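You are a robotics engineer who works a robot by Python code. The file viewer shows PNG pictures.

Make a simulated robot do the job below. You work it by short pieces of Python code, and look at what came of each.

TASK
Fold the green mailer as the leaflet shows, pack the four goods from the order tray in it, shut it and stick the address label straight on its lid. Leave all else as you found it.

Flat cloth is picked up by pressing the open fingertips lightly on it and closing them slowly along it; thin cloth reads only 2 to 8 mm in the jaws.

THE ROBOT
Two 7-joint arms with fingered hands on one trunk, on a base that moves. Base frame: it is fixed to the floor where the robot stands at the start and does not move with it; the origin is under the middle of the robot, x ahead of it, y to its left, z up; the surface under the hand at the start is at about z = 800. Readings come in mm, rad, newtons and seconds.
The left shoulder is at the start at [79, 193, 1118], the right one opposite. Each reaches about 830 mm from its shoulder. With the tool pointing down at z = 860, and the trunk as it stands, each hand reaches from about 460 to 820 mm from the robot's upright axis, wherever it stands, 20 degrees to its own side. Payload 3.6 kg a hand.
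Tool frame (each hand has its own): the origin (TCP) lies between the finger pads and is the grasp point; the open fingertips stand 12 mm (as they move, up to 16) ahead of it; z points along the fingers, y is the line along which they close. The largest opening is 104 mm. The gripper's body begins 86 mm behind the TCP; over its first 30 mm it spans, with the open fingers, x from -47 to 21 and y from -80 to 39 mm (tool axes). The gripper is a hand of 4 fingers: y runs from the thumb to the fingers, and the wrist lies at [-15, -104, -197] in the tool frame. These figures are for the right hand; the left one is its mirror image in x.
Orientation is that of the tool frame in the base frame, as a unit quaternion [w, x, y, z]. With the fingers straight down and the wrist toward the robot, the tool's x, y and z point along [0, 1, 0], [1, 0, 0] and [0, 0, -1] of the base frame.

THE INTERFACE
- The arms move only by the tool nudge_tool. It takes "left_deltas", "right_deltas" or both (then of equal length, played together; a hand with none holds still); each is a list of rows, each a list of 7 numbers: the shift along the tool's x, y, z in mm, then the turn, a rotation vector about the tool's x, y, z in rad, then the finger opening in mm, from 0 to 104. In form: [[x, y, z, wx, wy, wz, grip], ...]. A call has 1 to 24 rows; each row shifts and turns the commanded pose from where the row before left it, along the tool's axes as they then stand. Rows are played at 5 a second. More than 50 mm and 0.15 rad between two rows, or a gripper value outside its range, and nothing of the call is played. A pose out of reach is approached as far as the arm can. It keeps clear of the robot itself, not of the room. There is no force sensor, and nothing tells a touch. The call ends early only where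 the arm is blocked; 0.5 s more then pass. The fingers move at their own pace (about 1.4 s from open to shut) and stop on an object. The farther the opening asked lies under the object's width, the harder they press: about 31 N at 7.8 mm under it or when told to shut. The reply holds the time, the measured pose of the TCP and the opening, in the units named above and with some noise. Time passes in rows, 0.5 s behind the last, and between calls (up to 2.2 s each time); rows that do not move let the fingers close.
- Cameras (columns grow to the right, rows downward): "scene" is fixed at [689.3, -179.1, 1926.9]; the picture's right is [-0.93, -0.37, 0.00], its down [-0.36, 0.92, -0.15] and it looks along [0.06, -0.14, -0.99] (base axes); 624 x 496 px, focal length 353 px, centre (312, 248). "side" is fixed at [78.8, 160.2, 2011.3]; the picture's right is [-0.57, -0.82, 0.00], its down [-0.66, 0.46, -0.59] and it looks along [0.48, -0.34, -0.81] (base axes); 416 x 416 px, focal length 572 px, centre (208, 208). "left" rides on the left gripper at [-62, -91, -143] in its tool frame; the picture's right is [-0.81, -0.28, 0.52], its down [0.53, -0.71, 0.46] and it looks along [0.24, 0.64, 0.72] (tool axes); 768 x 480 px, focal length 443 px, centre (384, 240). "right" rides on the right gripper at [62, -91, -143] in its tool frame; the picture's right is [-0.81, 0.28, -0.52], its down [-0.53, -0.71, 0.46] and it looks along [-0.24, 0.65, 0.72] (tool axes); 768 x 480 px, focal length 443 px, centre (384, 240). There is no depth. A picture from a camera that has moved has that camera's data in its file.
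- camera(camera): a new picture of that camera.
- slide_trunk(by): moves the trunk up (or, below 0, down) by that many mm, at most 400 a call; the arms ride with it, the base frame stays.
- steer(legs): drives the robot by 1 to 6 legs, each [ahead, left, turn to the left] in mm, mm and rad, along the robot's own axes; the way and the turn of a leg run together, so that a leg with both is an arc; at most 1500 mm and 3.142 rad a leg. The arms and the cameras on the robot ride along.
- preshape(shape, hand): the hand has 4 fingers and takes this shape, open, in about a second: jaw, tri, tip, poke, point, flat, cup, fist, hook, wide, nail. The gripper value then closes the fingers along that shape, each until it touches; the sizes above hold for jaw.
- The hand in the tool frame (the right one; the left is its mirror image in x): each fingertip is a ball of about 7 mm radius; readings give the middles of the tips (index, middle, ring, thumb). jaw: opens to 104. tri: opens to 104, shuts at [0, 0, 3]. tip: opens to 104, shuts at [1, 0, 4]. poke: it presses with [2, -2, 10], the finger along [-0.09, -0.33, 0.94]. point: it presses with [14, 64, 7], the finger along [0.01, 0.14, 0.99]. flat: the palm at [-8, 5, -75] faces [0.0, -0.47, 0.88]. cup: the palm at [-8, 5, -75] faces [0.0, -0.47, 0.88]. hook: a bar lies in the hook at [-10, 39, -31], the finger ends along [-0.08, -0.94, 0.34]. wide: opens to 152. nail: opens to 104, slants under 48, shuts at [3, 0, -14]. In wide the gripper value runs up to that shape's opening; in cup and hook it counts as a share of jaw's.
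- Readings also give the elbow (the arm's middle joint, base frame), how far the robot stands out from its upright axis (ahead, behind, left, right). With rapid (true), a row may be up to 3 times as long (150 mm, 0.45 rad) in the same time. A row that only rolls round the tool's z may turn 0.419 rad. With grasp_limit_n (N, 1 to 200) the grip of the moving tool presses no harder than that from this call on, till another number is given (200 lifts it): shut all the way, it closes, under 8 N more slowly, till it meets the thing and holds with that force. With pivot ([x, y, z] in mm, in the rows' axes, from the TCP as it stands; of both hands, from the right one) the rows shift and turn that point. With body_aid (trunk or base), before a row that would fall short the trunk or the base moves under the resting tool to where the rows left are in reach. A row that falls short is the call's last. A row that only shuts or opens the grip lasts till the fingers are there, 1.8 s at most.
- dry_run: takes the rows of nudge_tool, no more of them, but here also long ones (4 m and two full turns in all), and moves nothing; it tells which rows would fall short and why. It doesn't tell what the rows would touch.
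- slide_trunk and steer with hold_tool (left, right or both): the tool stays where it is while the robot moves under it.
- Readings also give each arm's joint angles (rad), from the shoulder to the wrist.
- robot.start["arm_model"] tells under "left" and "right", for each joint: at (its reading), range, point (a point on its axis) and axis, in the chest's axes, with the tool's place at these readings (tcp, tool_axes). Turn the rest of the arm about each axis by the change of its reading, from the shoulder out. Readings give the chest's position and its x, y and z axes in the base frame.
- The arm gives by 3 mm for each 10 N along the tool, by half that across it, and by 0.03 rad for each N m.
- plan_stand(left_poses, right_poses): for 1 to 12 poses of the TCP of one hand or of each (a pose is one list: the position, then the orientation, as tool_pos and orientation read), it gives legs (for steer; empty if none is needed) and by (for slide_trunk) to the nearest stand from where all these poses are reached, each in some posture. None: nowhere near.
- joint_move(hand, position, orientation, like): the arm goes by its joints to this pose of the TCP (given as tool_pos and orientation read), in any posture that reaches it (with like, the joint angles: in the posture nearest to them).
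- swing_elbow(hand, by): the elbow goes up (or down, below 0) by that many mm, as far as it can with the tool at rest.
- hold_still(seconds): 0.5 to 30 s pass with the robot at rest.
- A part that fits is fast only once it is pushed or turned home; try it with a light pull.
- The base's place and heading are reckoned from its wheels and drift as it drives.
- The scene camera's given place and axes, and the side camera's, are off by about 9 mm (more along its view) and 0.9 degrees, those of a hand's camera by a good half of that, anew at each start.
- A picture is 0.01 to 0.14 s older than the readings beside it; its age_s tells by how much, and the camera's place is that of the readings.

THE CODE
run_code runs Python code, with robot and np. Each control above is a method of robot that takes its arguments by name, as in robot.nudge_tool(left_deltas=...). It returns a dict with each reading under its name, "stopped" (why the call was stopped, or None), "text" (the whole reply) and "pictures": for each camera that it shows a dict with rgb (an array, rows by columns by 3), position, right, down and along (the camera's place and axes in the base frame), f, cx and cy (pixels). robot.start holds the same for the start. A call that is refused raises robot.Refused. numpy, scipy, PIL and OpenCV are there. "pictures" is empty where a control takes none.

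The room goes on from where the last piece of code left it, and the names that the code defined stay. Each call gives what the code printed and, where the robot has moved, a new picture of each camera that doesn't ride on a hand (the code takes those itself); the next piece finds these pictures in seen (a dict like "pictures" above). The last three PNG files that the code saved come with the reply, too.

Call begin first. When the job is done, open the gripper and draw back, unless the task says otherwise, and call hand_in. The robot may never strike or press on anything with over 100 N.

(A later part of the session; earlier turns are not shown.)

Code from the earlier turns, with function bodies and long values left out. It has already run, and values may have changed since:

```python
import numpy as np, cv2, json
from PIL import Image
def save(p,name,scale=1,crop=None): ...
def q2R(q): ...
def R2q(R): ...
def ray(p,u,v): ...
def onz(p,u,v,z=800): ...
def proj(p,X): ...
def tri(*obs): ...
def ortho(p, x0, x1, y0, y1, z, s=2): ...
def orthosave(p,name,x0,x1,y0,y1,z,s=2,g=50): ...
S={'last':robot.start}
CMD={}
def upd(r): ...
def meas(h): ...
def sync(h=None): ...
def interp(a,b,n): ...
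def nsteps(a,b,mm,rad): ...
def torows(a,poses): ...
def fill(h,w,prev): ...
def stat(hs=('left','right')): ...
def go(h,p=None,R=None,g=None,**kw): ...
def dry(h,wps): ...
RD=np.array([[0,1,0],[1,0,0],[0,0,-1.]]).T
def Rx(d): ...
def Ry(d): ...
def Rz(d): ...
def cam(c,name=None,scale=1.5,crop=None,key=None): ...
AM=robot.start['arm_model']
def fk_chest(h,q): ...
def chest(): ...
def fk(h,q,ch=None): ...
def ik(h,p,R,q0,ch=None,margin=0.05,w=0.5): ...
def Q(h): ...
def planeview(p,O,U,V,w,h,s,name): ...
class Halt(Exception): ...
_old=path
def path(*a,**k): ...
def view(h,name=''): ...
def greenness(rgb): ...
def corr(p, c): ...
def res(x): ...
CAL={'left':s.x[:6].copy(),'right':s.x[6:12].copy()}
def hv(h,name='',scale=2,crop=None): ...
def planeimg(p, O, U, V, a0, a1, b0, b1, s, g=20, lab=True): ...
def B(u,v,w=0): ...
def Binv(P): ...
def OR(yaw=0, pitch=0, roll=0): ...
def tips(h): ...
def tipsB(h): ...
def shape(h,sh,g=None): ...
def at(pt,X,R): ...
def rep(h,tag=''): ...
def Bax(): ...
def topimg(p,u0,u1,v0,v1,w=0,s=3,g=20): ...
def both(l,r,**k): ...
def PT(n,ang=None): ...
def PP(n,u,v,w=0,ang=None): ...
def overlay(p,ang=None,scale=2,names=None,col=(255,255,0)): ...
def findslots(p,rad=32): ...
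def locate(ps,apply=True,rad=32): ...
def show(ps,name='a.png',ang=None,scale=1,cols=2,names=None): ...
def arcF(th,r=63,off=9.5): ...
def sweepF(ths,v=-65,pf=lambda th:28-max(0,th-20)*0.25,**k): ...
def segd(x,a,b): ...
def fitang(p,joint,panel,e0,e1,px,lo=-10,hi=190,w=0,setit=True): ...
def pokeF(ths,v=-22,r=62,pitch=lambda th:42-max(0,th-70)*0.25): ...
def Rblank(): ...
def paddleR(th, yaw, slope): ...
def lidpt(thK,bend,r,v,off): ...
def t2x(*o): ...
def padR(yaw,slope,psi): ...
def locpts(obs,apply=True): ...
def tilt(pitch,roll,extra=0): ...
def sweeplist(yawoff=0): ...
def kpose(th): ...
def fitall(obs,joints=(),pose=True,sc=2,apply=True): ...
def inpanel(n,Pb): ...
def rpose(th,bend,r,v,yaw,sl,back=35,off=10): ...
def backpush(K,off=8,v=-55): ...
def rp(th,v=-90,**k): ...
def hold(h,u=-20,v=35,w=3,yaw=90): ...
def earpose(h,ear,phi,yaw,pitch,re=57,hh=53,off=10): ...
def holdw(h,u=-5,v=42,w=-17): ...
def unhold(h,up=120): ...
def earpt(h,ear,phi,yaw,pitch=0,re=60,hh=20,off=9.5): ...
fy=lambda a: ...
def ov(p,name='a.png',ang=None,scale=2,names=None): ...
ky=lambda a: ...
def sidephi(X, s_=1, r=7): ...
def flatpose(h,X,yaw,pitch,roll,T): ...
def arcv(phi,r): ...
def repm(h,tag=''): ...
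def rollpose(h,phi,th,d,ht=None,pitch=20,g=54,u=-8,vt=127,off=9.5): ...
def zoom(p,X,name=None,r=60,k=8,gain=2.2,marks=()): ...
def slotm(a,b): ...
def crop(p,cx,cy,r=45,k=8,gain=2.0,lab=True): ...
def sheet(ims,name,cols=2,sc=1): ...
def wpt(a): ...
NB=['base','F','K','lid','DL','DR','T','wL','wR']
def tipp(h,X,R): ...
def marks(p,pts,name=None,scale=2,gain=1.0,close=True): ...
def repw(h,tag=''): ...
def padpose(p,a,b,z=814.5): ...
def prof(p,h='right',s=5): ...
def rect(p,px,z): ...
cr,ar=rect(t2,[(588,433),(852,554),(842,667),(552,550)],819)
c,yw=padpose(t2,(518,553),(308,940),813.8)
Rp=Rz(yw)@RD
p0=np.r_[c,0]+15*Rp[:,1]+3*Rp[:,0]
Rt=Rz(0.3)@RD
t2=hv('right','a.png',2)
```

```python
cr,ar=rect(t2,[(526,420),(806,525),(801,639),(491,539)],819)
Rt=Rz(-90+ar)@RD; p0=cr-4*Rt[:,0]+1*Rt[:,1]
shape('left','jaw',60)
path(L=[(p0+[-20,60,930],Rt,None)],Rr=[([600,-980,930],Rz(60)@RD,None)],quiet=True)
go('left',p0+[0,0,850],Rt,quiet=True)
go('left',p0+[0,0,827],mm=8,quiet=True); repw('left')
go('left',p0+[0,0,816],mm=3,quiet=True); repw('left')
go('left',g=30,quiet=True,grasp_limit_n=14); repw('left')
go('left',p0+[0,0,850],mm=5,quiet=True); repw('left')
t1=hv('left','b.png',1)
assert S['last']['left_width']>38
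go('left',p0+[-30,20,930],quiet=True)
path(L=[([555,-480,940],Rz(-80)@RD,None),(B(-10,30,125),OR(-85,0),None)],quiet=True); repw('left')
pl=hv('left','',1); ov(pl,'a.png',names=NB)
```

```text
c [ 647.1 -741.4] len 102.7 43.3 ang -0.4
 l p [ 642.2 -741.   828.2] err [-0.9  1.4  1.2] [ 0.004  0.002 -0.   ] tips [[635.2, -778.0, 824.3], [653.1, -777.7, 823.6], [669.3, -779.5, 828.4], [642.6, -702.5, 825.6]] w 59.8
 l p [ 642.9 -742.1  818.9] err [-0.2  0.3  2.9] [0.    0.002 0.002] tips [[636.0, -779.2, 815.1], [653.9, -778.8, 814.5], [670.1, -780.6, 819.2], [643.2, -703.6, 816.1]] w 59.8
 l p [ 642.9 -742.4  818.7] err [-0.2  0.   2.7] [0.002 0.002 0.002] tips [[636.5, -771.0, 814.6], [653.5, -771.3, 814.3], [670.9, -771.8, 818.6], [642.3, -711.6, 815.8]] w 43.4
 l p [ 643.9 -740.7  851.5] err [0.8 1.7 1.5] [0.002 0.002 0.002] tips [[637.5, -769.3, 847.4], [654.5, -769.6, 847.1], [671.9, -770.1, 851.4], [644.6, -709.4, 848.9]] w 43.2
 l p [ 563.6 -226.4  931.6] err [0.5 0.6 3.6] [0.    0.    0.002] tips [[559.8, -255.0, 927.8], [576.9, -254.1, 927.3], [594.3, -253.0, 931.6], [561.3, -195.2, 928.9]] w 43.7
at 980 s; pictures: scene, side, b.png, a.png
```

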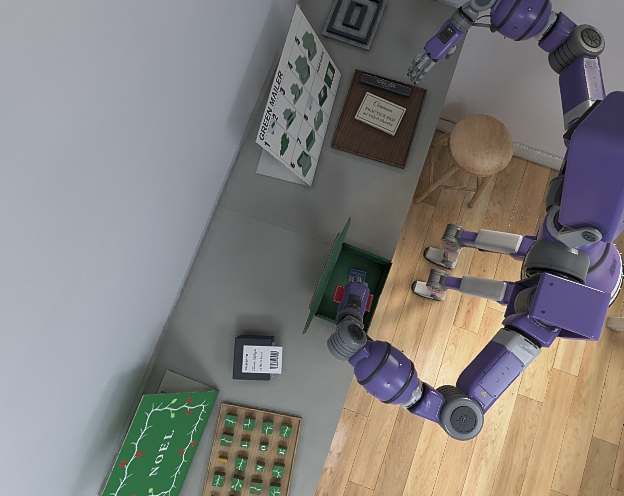

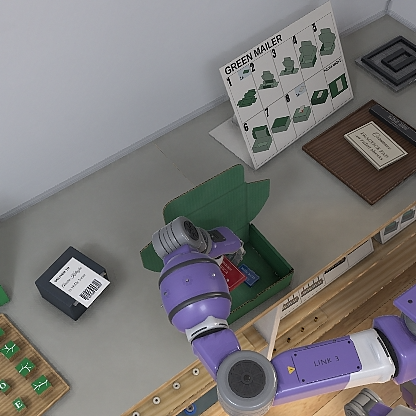

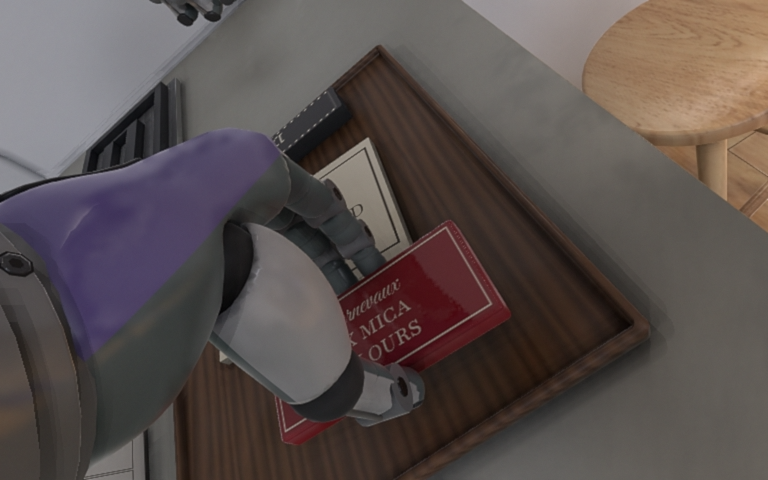

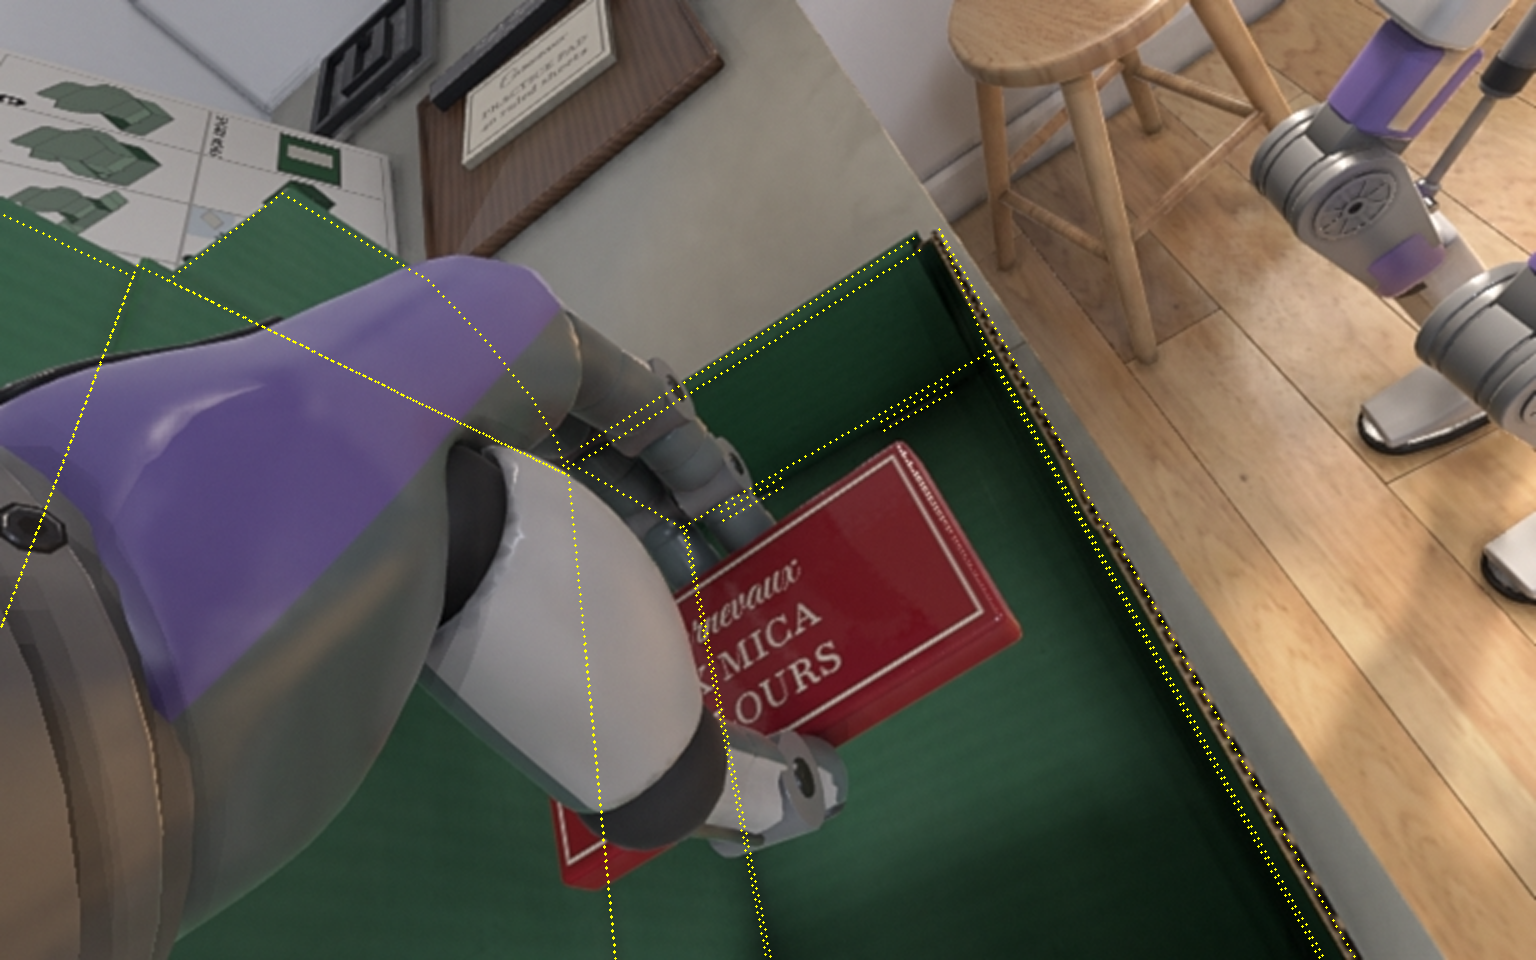

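```python
go('left',B(0,28,40),OR(-88,0),quiet=True)
go('left',B(0,28,9),mm=5,quiet=True); repm('left')
go('left',g=60,quiet=True)
go('left',B(0,28,130),mm=20,quiet=True)
pl=hv('left','a.png',1)
path(L=[([540,-420,960],Rz(-70)@RD,None)],Rr=[([640,-990,920],Rz(55)@RD,None)],quiet=True)
t2=hv('right','b.png',2)
```

```text
l err [0.5 1.4 3.3] [ 0.002  0.    -0.002] tips [[-5.0, 1.0, 8.0], [12.0, 1.0, 8.0], [30.0, 1.0, 12.0], [0.0, 61.0, 10.0]] w 43.7
at 988 s; pictures: scene, side, a.png, b.png
```

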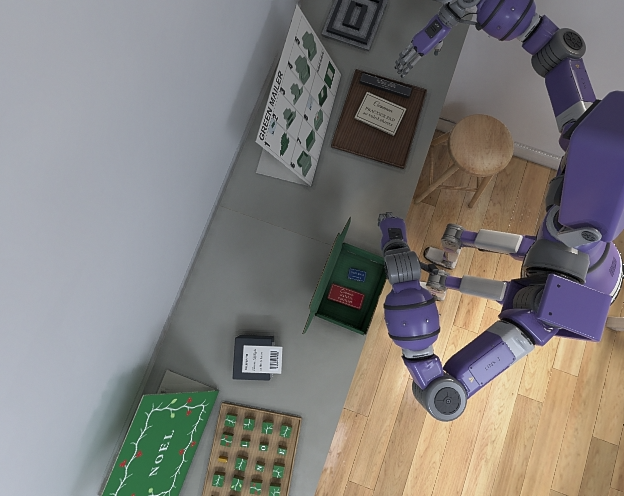

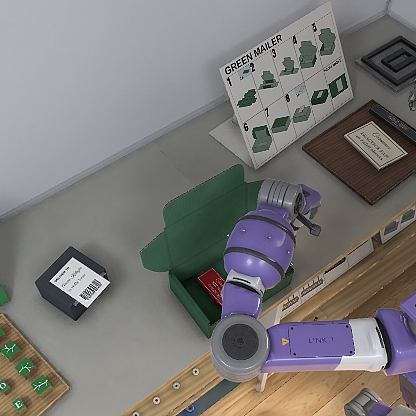

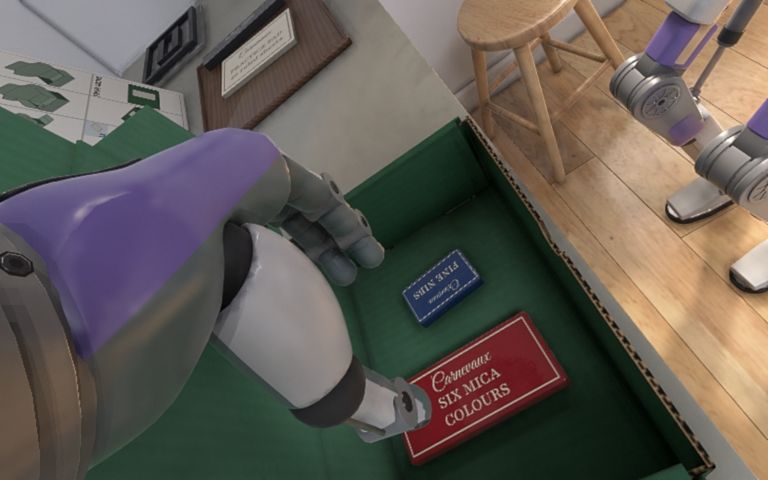

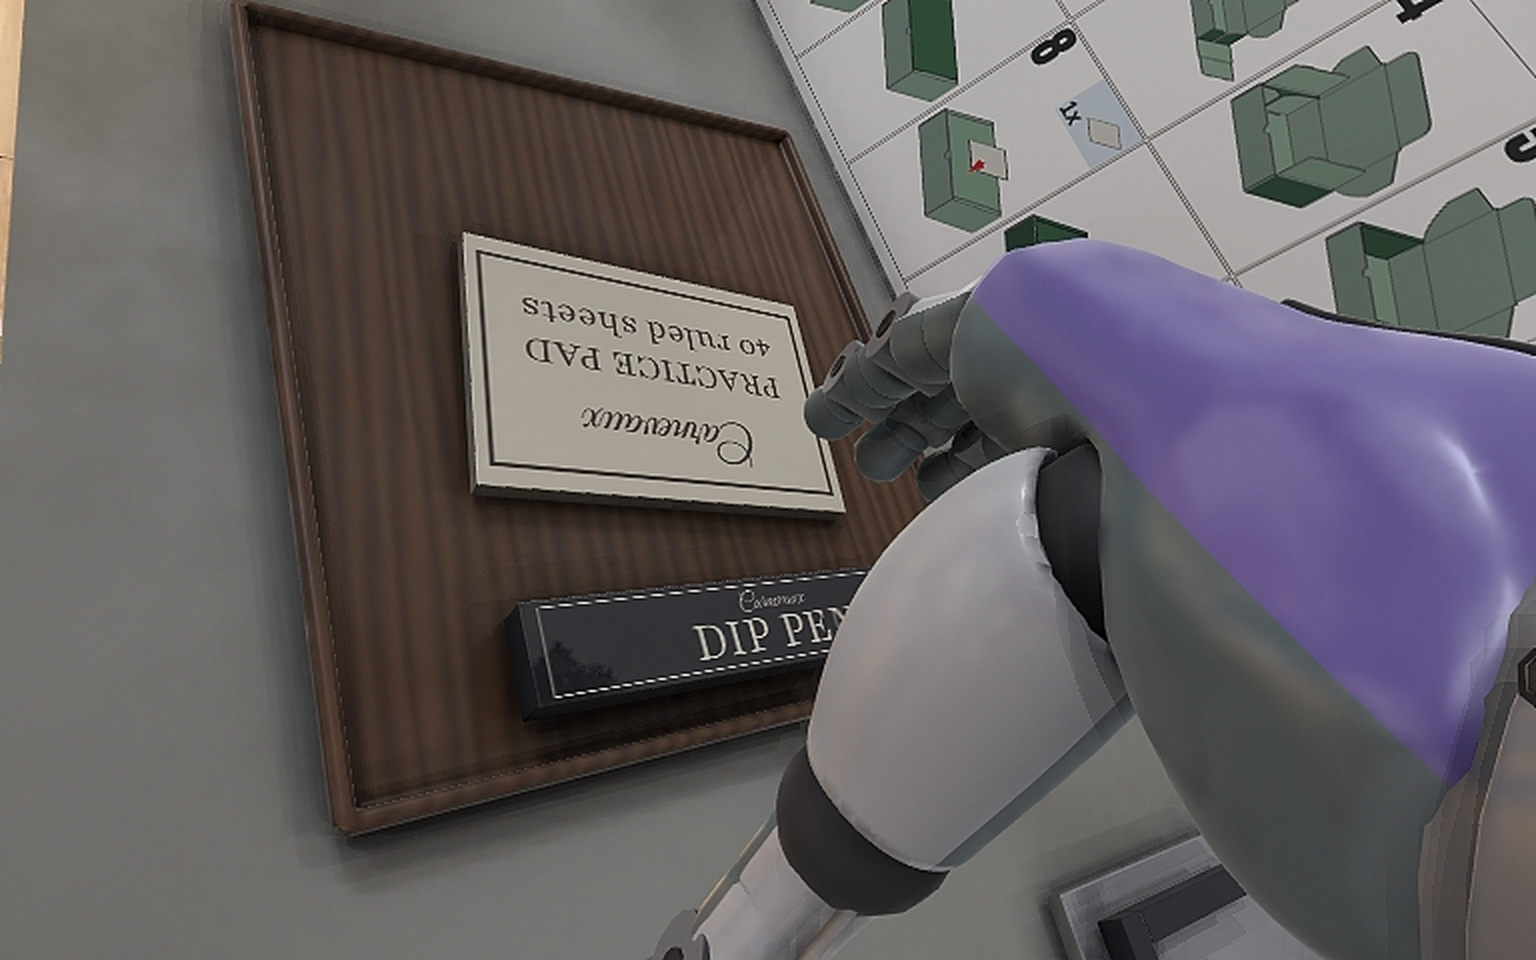

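```python
c,a=rect(t2,[(464,233),(793,305),(846,512),(475,484)],814.5)
Rp=Rz(90+a)@Rx(2)@RD; p0=c+8*Rp[:,0]*[1,1,0]
go('right',p0+[0,0,860],Rp,122,quiet=True,grasp_limit_n=6)
go('right',p0+[0,0,812.5],mm=6,quiet=True); repw('right')
path(Rr=[(p0+[0,0,813.5],None,114),(p0+[0,0,814.5],None,108)],quiet=True); go('right',g=104,quiet=True); repw('right')
ims=[np.asarray(hv('right','',1)['rgb'])]
c1=np.array([672,-810,0.])
def cage(yaw,cc=c1,z=814.5):
    R=Rz(yaw)@Rx(2)@RD; return (cc+8*R[:,0]*[1,1,0]+[0,0,z],R,None)
path(Rr=[cage(90+a)],mm=5,quiet=True); repw('right'); ims.append(np.asarray(hv('right','',1)['rgb']))
path(Rr=[cage(y) for y in (75,60,45)],rad=0.06,quiet=True); repw('right'); ims.append(np.asarray(hv('right','',1)['rgb']))
sheet(ims,'a.png')
```

```text
c [ 695.9 -848.7] len 147.5 104.5 ang -2.7
 r p [ 689.5 -848.6  813.9] err [ 1.6 -0.2  1.4] [ 0.003 -0.001 -0.003] tips [[687.4, -779.7, 816.5], [703.8, -780.5, 815.2], [720.4, -780.9, 818.5], [686.8, -917.7, 818.2]] w 121.4
 r p [ 690.7 -849.4  816.1] err [ 2.8 -1.   1.6] [ 0.005 -0.003 -0.001] tips [[686.4, -790.8, 813.9], [704.3, -788.4, 813.5], [719.9, -791.7, 816.2], [687.6, -907.6, 814.4]] w 111.2
 r p [ 666.2 -809.2  816.9] err [2.2 0.4 2.4] [ 0.005 -0.001 -0.005] tips [[662.2, -750.6, 814.7], [679.9, -750.3, 814.6], [695.6, -751.7, 816.9], [662.1, -867.3, 815.3]] w 111.2
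 r p [ 669.  -803.8  817.9] err [2.7 0.5 3.4] [ 0.005 -0.005  0.001] tips [[705.2, -759.0, 815.3], [718.3, -769.9, 813.9], [728.4, -782.0, 818.1], [625.7, -846.0, 816.7]] w 95.9
at 999 s; pictures: scene, side, a.png
```

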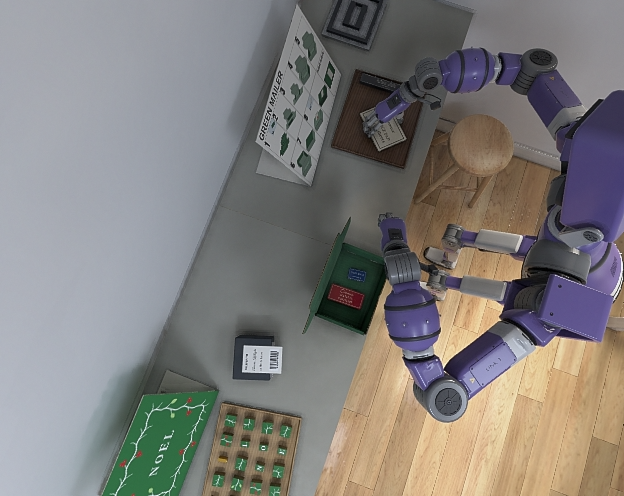

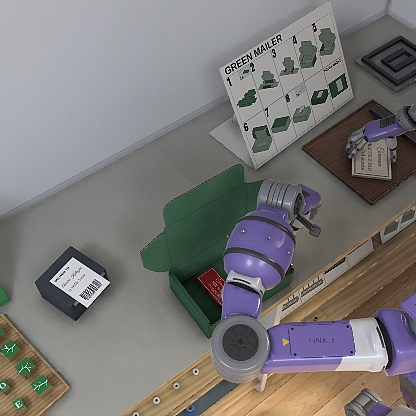

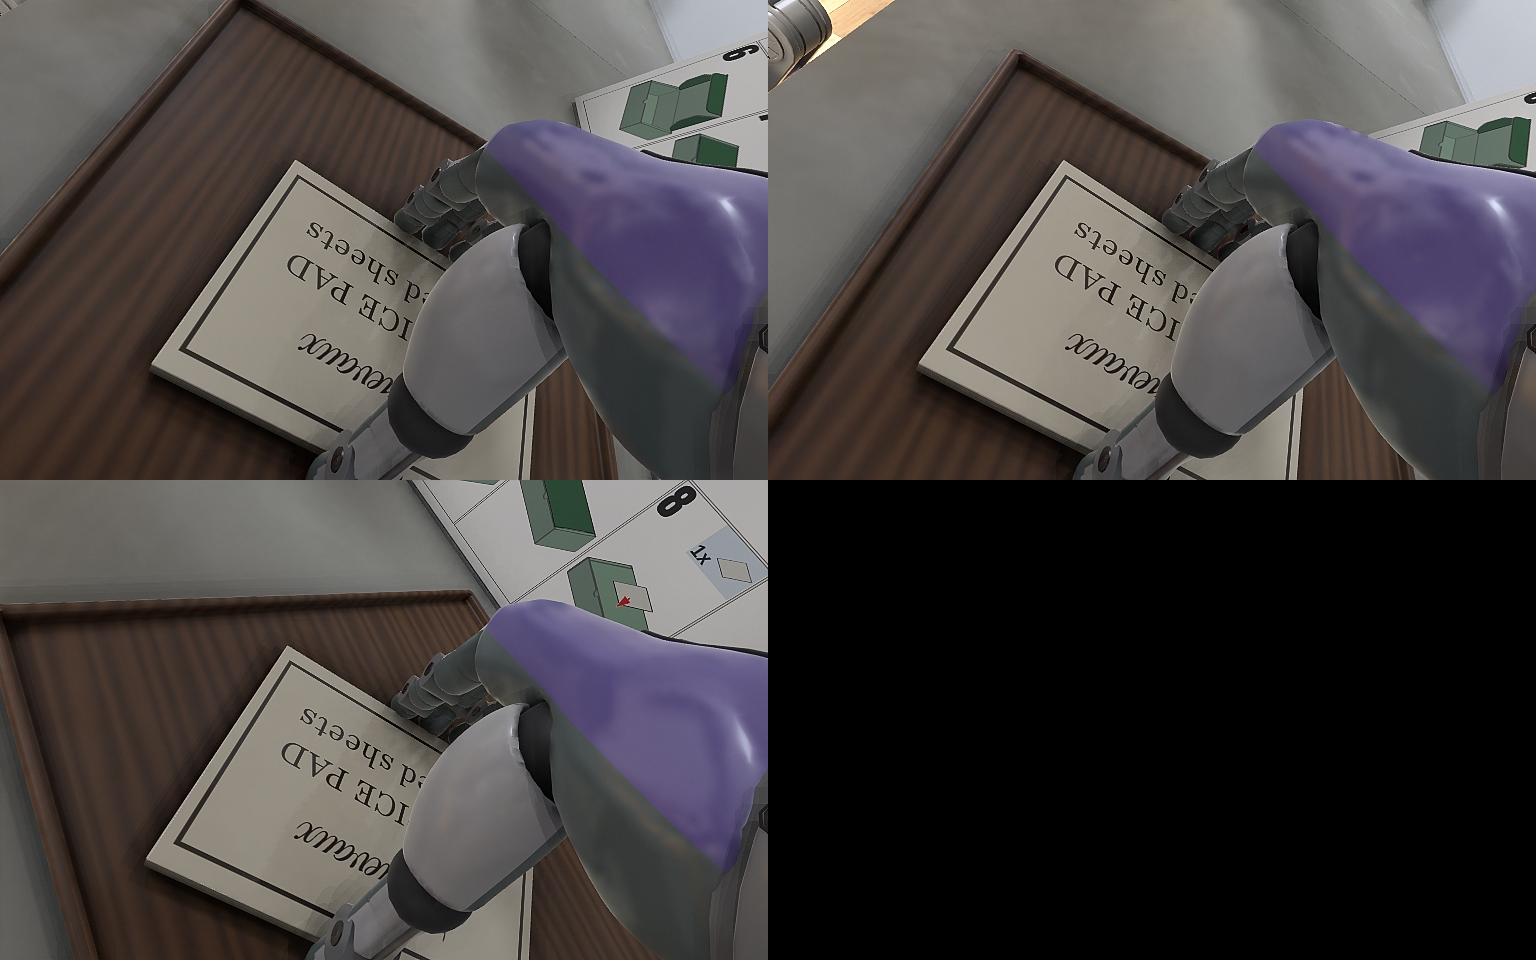

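```python
import inspect
print(stat())
```

```text
left pos [ 538.2 -419.1  964.2] err [-1.8  0.9  4.2] rot err [ 0.003 -0.004 -0.001] w 59.1 jaw elbow [336.3, -89.7, 1125.8] q [2.056, 1.126, -1.391, 2.128, 1.773, -1.068, -0.26]
right pos [ 669.  -803.8  817.9] err [2.7 0.5 3.4] rot err [ 0.005 -0.005  0.001] w 95.9 wide elbow [343.5, -999.1, 1032.9] q [1.484, 1.023, -1.049, 1.562, 1.536, -0.935, -0.403]
None
at 999 s; pictures: none, as the robot has not moved
```

```python
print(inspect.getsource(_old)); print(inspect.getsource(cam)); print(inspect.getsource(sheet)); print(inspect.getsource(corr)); print(CAL.keys())
pr=hv('right','r.png',scale=1.5)
ps=robot.camera(camera='scene')['pictures']['scene']
Image.fromarray(np.asarray(ps['rgb']).astype(np.uint8)).resize((1248,992),Image.BICUBIC).save('s.png')
repw('right')
```

```text
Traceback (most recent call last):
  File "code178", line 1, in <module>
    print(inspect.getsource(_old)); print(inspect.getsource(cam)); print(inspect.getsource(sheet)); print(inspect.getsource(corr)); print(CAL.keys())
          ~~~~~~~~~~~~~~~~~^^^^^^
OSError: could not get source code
at 999 s; pictures: none, as the robot has not moved
```

```python
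pr=hv('right','r.png',scale=2)
ps=robot.camera(camera='scene')['pictures']['scene']
Image.fromarray(np.asarray(ps['rgb']).astype(np.uint8)).resize((1248,992),Image.BICUBIC).save('s.png')
repw('right')
```

```text
 r p [ 669.  -803.8  817.9] err [2.7 0.5 3.4] [ 0.005 -0.005  0.001] tips [[705.2, -759.0, 815.3], [718.3, -769.9, 813.9], [728.4, -782.0, 818.1], [625.7, -846.0, 816.7]] w 95.9
at 999 s; pictures: r.png, s.png
```

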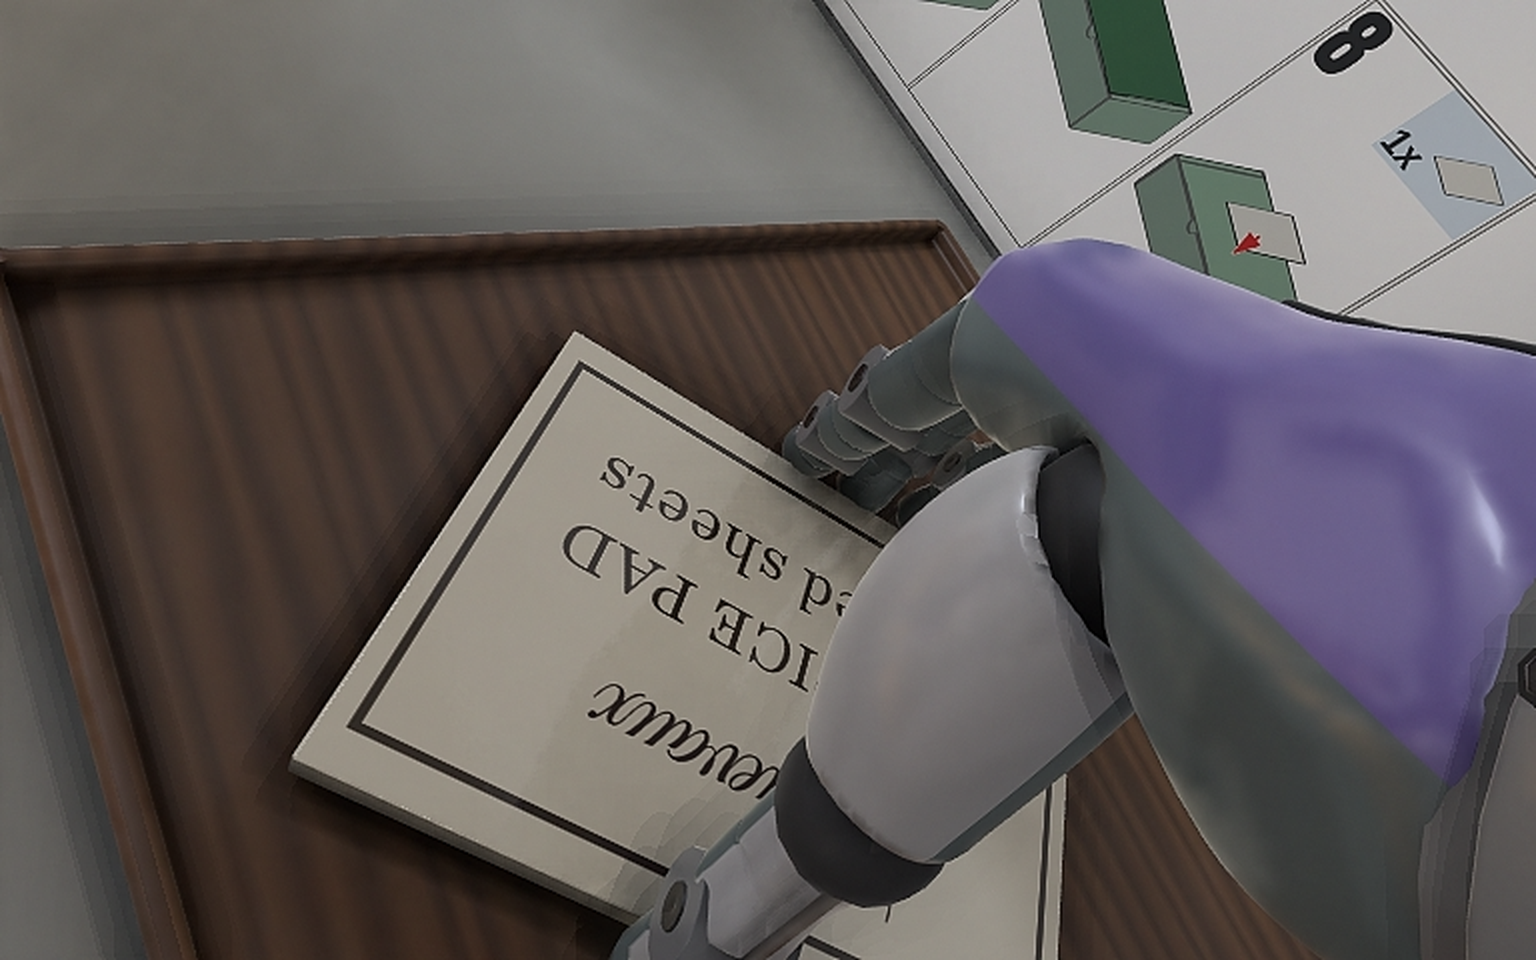

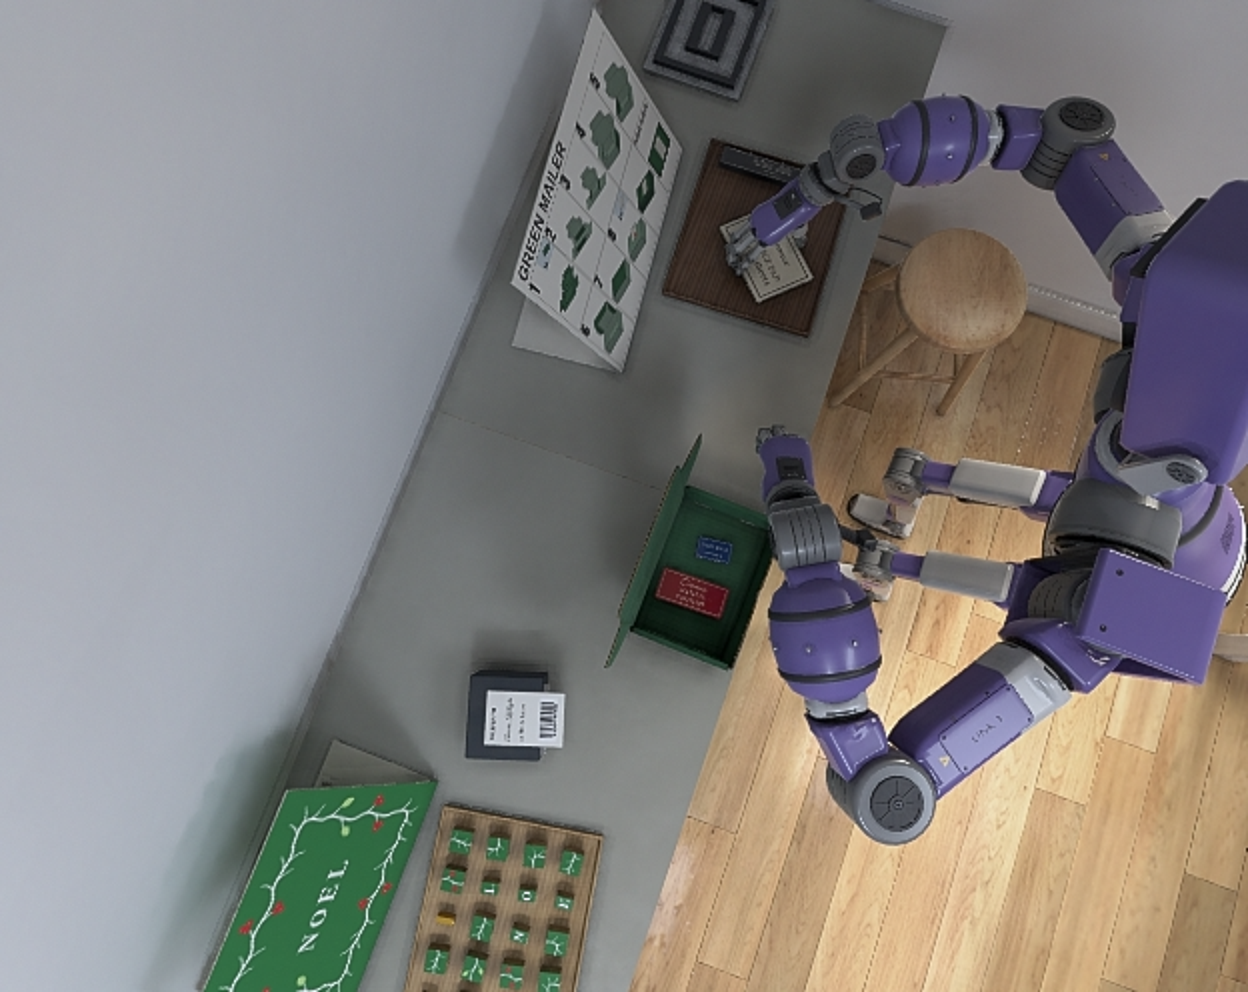

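```python
c,y=padpose(pr,(576,333),(290,762))
print(CMD['right'][0],CMD['right'][2])
path(Rr=[cage(35,z=813.5),cage(22,z=813.5)],rad=0.06,quiet=True,tol=10); repw('right')
pr=hv('right','r.png',scale=2)
```

```text
w 104.2 c [ 670.8 -808.5] yaw 46.0
[ 666.347 -804.347  814.5  ] 104
 r p [ 671.5 -803.1  816.5] err [ 2.5 -0.5  3. ] [ 0.007 -0.013  0.002] tips [[722.3, -776.0, 814.3], [730.2, -791.1, 812.9], [734.7, -806.2, 817.1], [615.7, -825.5, 814.7]] w 96.7
at 1001 s; pictures: scene, side, r.png
```

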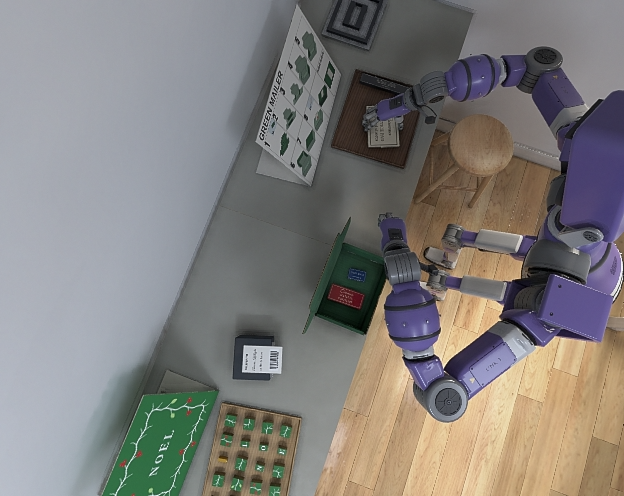

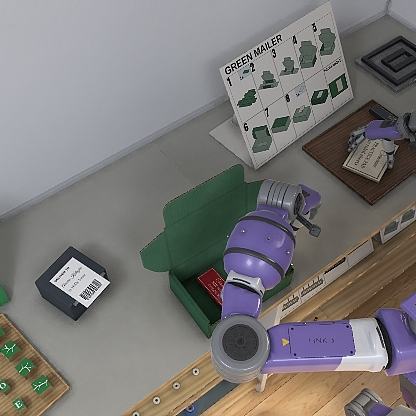

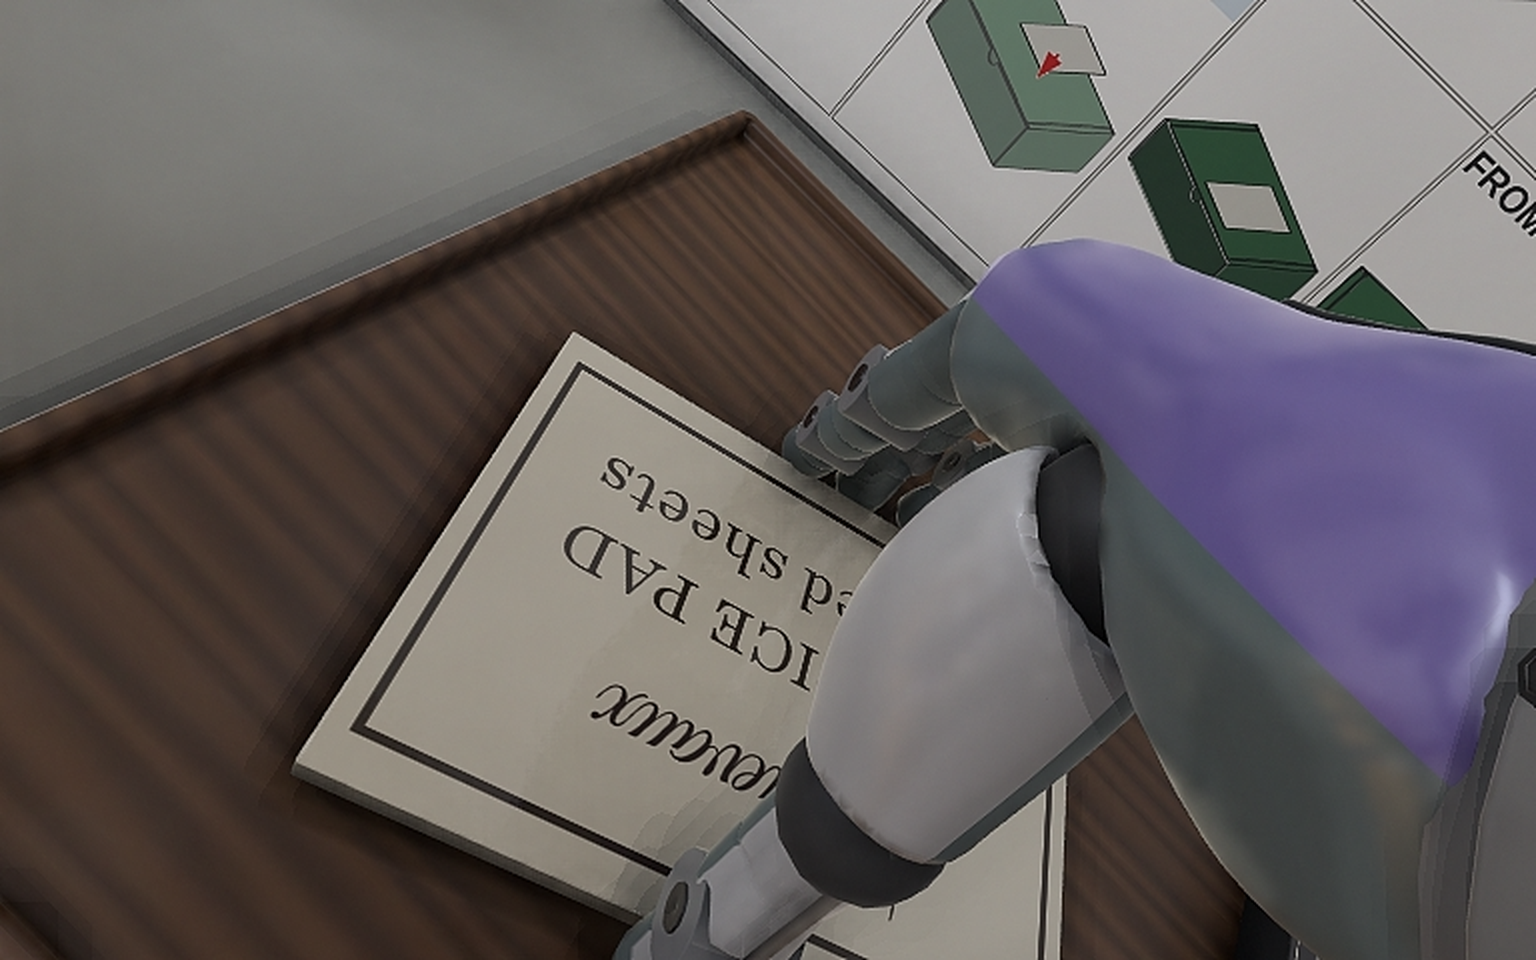

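```python
def Rsq(h,yaw=0,pitch=-10,roll=3):
    s_=1 if h=='left' else -1
    return Rz(yaw-s_*90)@Rx(-s_*roll)@Ry(-pitch)@RD
for h in ('left','right'):
    R=Rsq(h); s_=1 if h=='left' else -1
    T=np.array([[6,59,3],[-11,59,4],[-28,60,0],[0,-60,2]],float)*[-s_,1,1]
    print(h,(R@T.T).T.round(1))
for x in (640,655,670):
    R=Rsq('left'); p=at([5,59,3.5],[x,-729,813],R)
    print(x,p.round(1)); 
    q,e1,e2=ik('left',p,R,np.array(S['last']['left_joints'] if 'left_joints' in S['last'] else [2.056, 1.126, -1.391, 2.128, 1.773, -1.068, -0.26])); print(q.round(2),round(e1,1),round(e2,3))
    dry('left',[(p+[0,0,100],R,104),(p,R,104)])
print(AM['left']['range'])
print([k for k in S['last'].keys()])
```

```text
left [[ -6.7 -57.6 -12.9]
 [ 10.2 -57.4 -14.7]
 [ 27.4 -59.1 -11.9]
 [  0.4  59.4   8.4]]
right [[ -6.7  57.6 -12.9]
 [ 10.2  57.4 -14.7]
 [ 27.4  59.1 -11.9]
 [  0.4 -59.4   8.4]]
640 [ 635.7 -671.5  826.9]
[ 1.91  0.05 -1.55  1.06  1.71 -1.12 -0.63] 0.0 0.0
every row is in reach
left fingertips at the last pose, as now bent (base frame): [[630.0, -706.0, 820.0], [647.0, -706.0, 819.0], [664.0, -707.0, 822.0], [636.0, -633.0, 834.0]]
655 [ 650.7 -671.5  826.9]
[ 1.91  0.01 -1.53  0.95  1.73 -1.15 -0.7 ] 0.0 0.0
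every row is in reach
left fingertips at the last pose, as now bent (base frame): [[645.0, -706.0, 820.0], [661.0, -706.0, 819.0], [679.0, -707.0, 822.0], [651.0, -633.0, 834.0]]
670 [ 665.7 -671.5  826.9]
[ 1.91 -0.04 -1.51  0.82  1.75 -1.17 -0.79] 0.0 0.0
every row is in reach
left fingertips at the last pose, as now bent (base frame): [[660.0, -706.0, 820.0], [676.0, -706.0, 819.0], [694.0, -707.0, 822.0], [666.0, -633.0, 834.0]]
[[-1.15192, 2.96706], [-0.40143, 2.56563], [-2.56563, 2.56563], [0.03491, 2.51327], [-2.86234, 2.86234], [-2.00713, 2.00713], [-3.00197, 3.00197]]
['stopped', 'text', 'time', 'left_tool_pos', 'left_orientation', 'left_width', 'left_shape', 'left_fingertips', 'left_joint angles', 'left_elbow', 'right_tool_pos', 'right_orientation', 'right_width', 'right_shape', 'right_fingertips', 'right_joint angles', 'right_elbow', "right joints allow a turn about the tool's z of", 'trunk travel left (down, up)', 'robot x, y, heading', 'stands out', 'chest position', 'chest axes', 'pictures']
at 1001 s; pictures: scene, side
```

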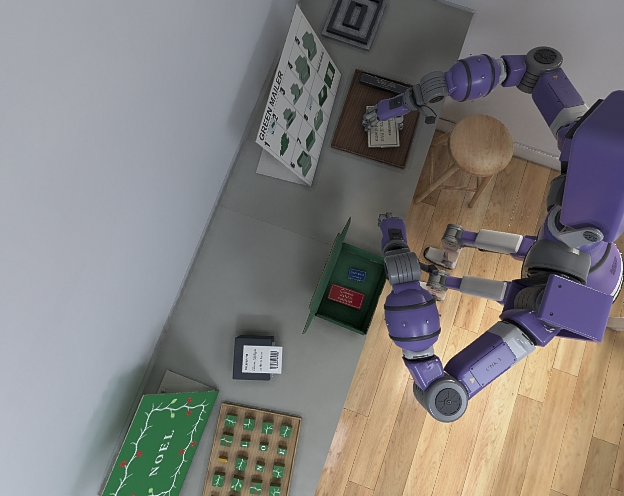

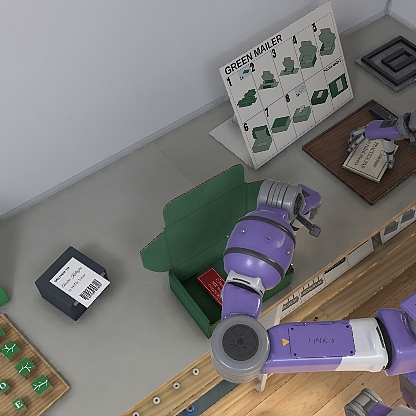

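```python
path(Rr=[cage(10,cc=np.array([664,-810,0]),z=813.5),cage(-1,cc=np.array([655,-810,0]),z=813.5)],rad=0.06,quiet=True,tol=10); repw('right')
pr=hv('right','r.png',scale=2)
```

```text
r p [ 657.7 -802.3  817.2] err [ 2.6 -0.3  3.7] [ 0.003 -0.013  0.003] tips [[715.0, -797.1, 814.9], [716.2, -813.8, 813.4], [714.7, -829.7, 817.6], [597.5, -801.2, 815.6]] w 96.8
at 1003 s; pictures: scene, side, r.png
```

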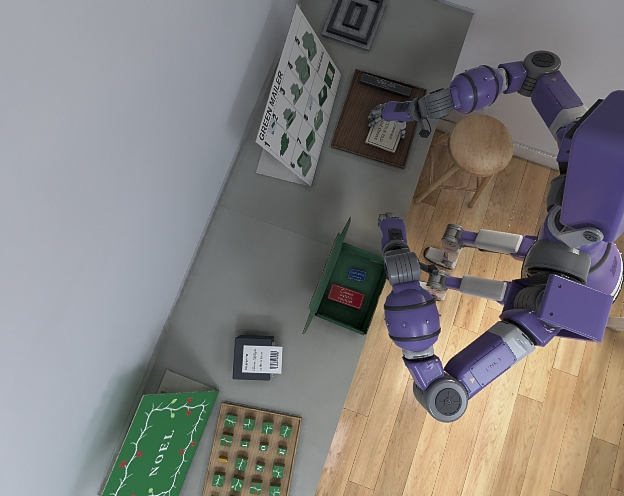

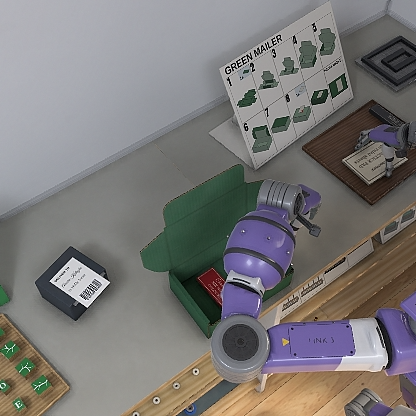

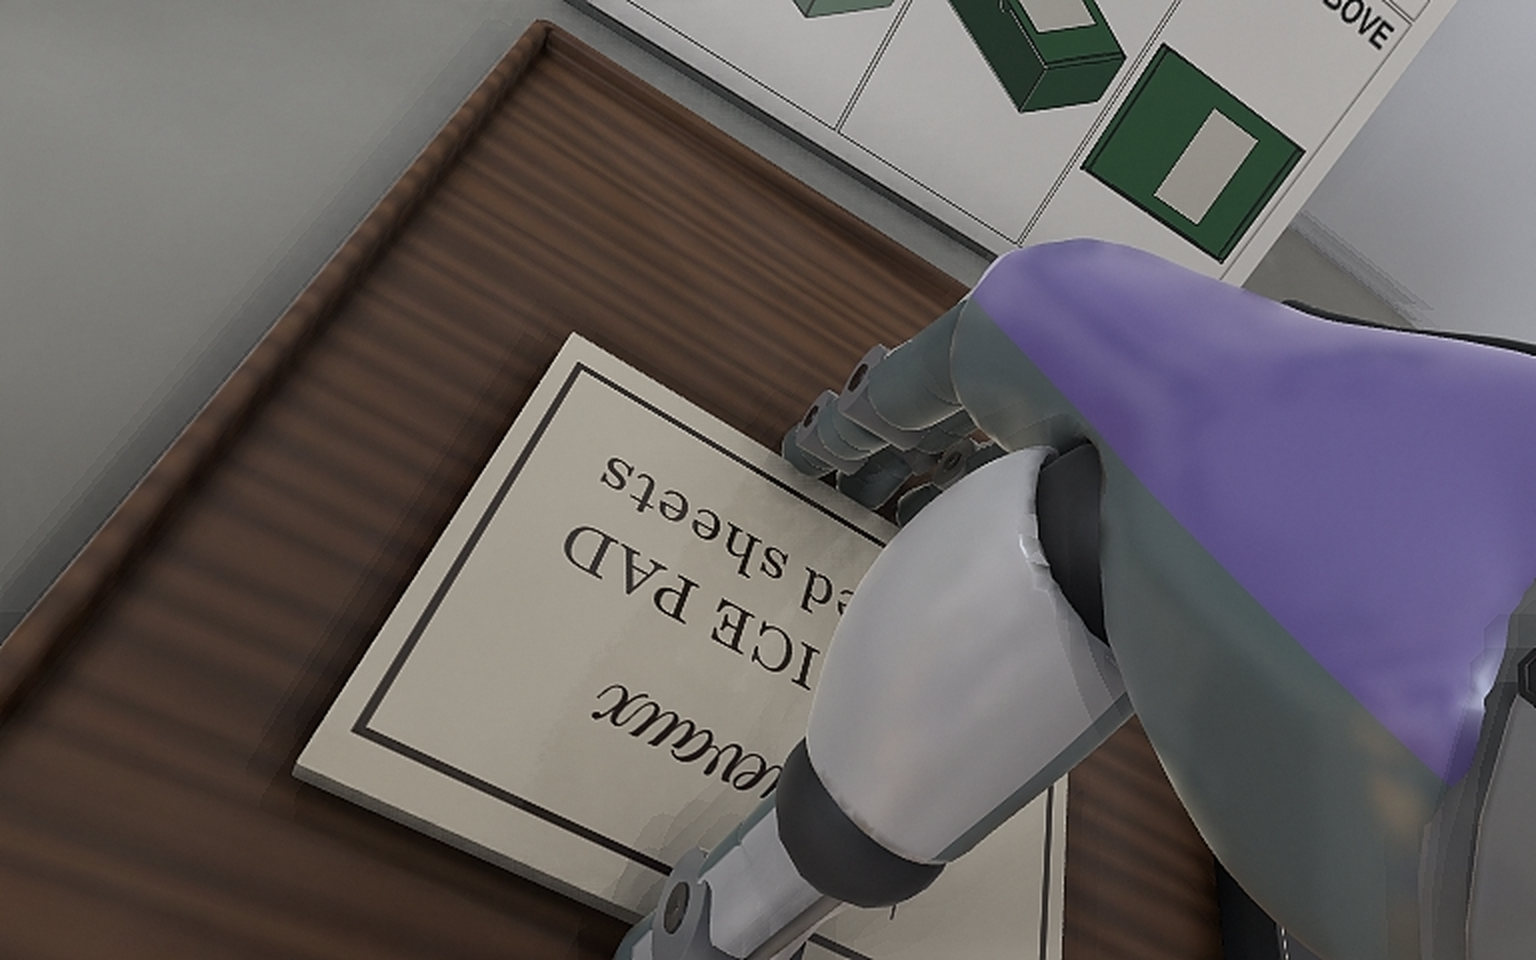

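```python
c,y=padpose(pr,(574,333),(293,765))
go('right',CMD['right'][0]+[1,0,3.5],quiet=True)
go('right',g=122,quiet=True,grasp_limit_n=200)
go('right',CMD['right'][0]+[0,0,40],quiet=True)
go('right',[640,-880,930],Rz(35)@RD,quiet=True)
pr=hv('right','r.png',scale=2)
```

```text
w 103.9 c [ 655. -807.] yaw 0.6
at 1008 s; pictures: scene, side, r.png
```

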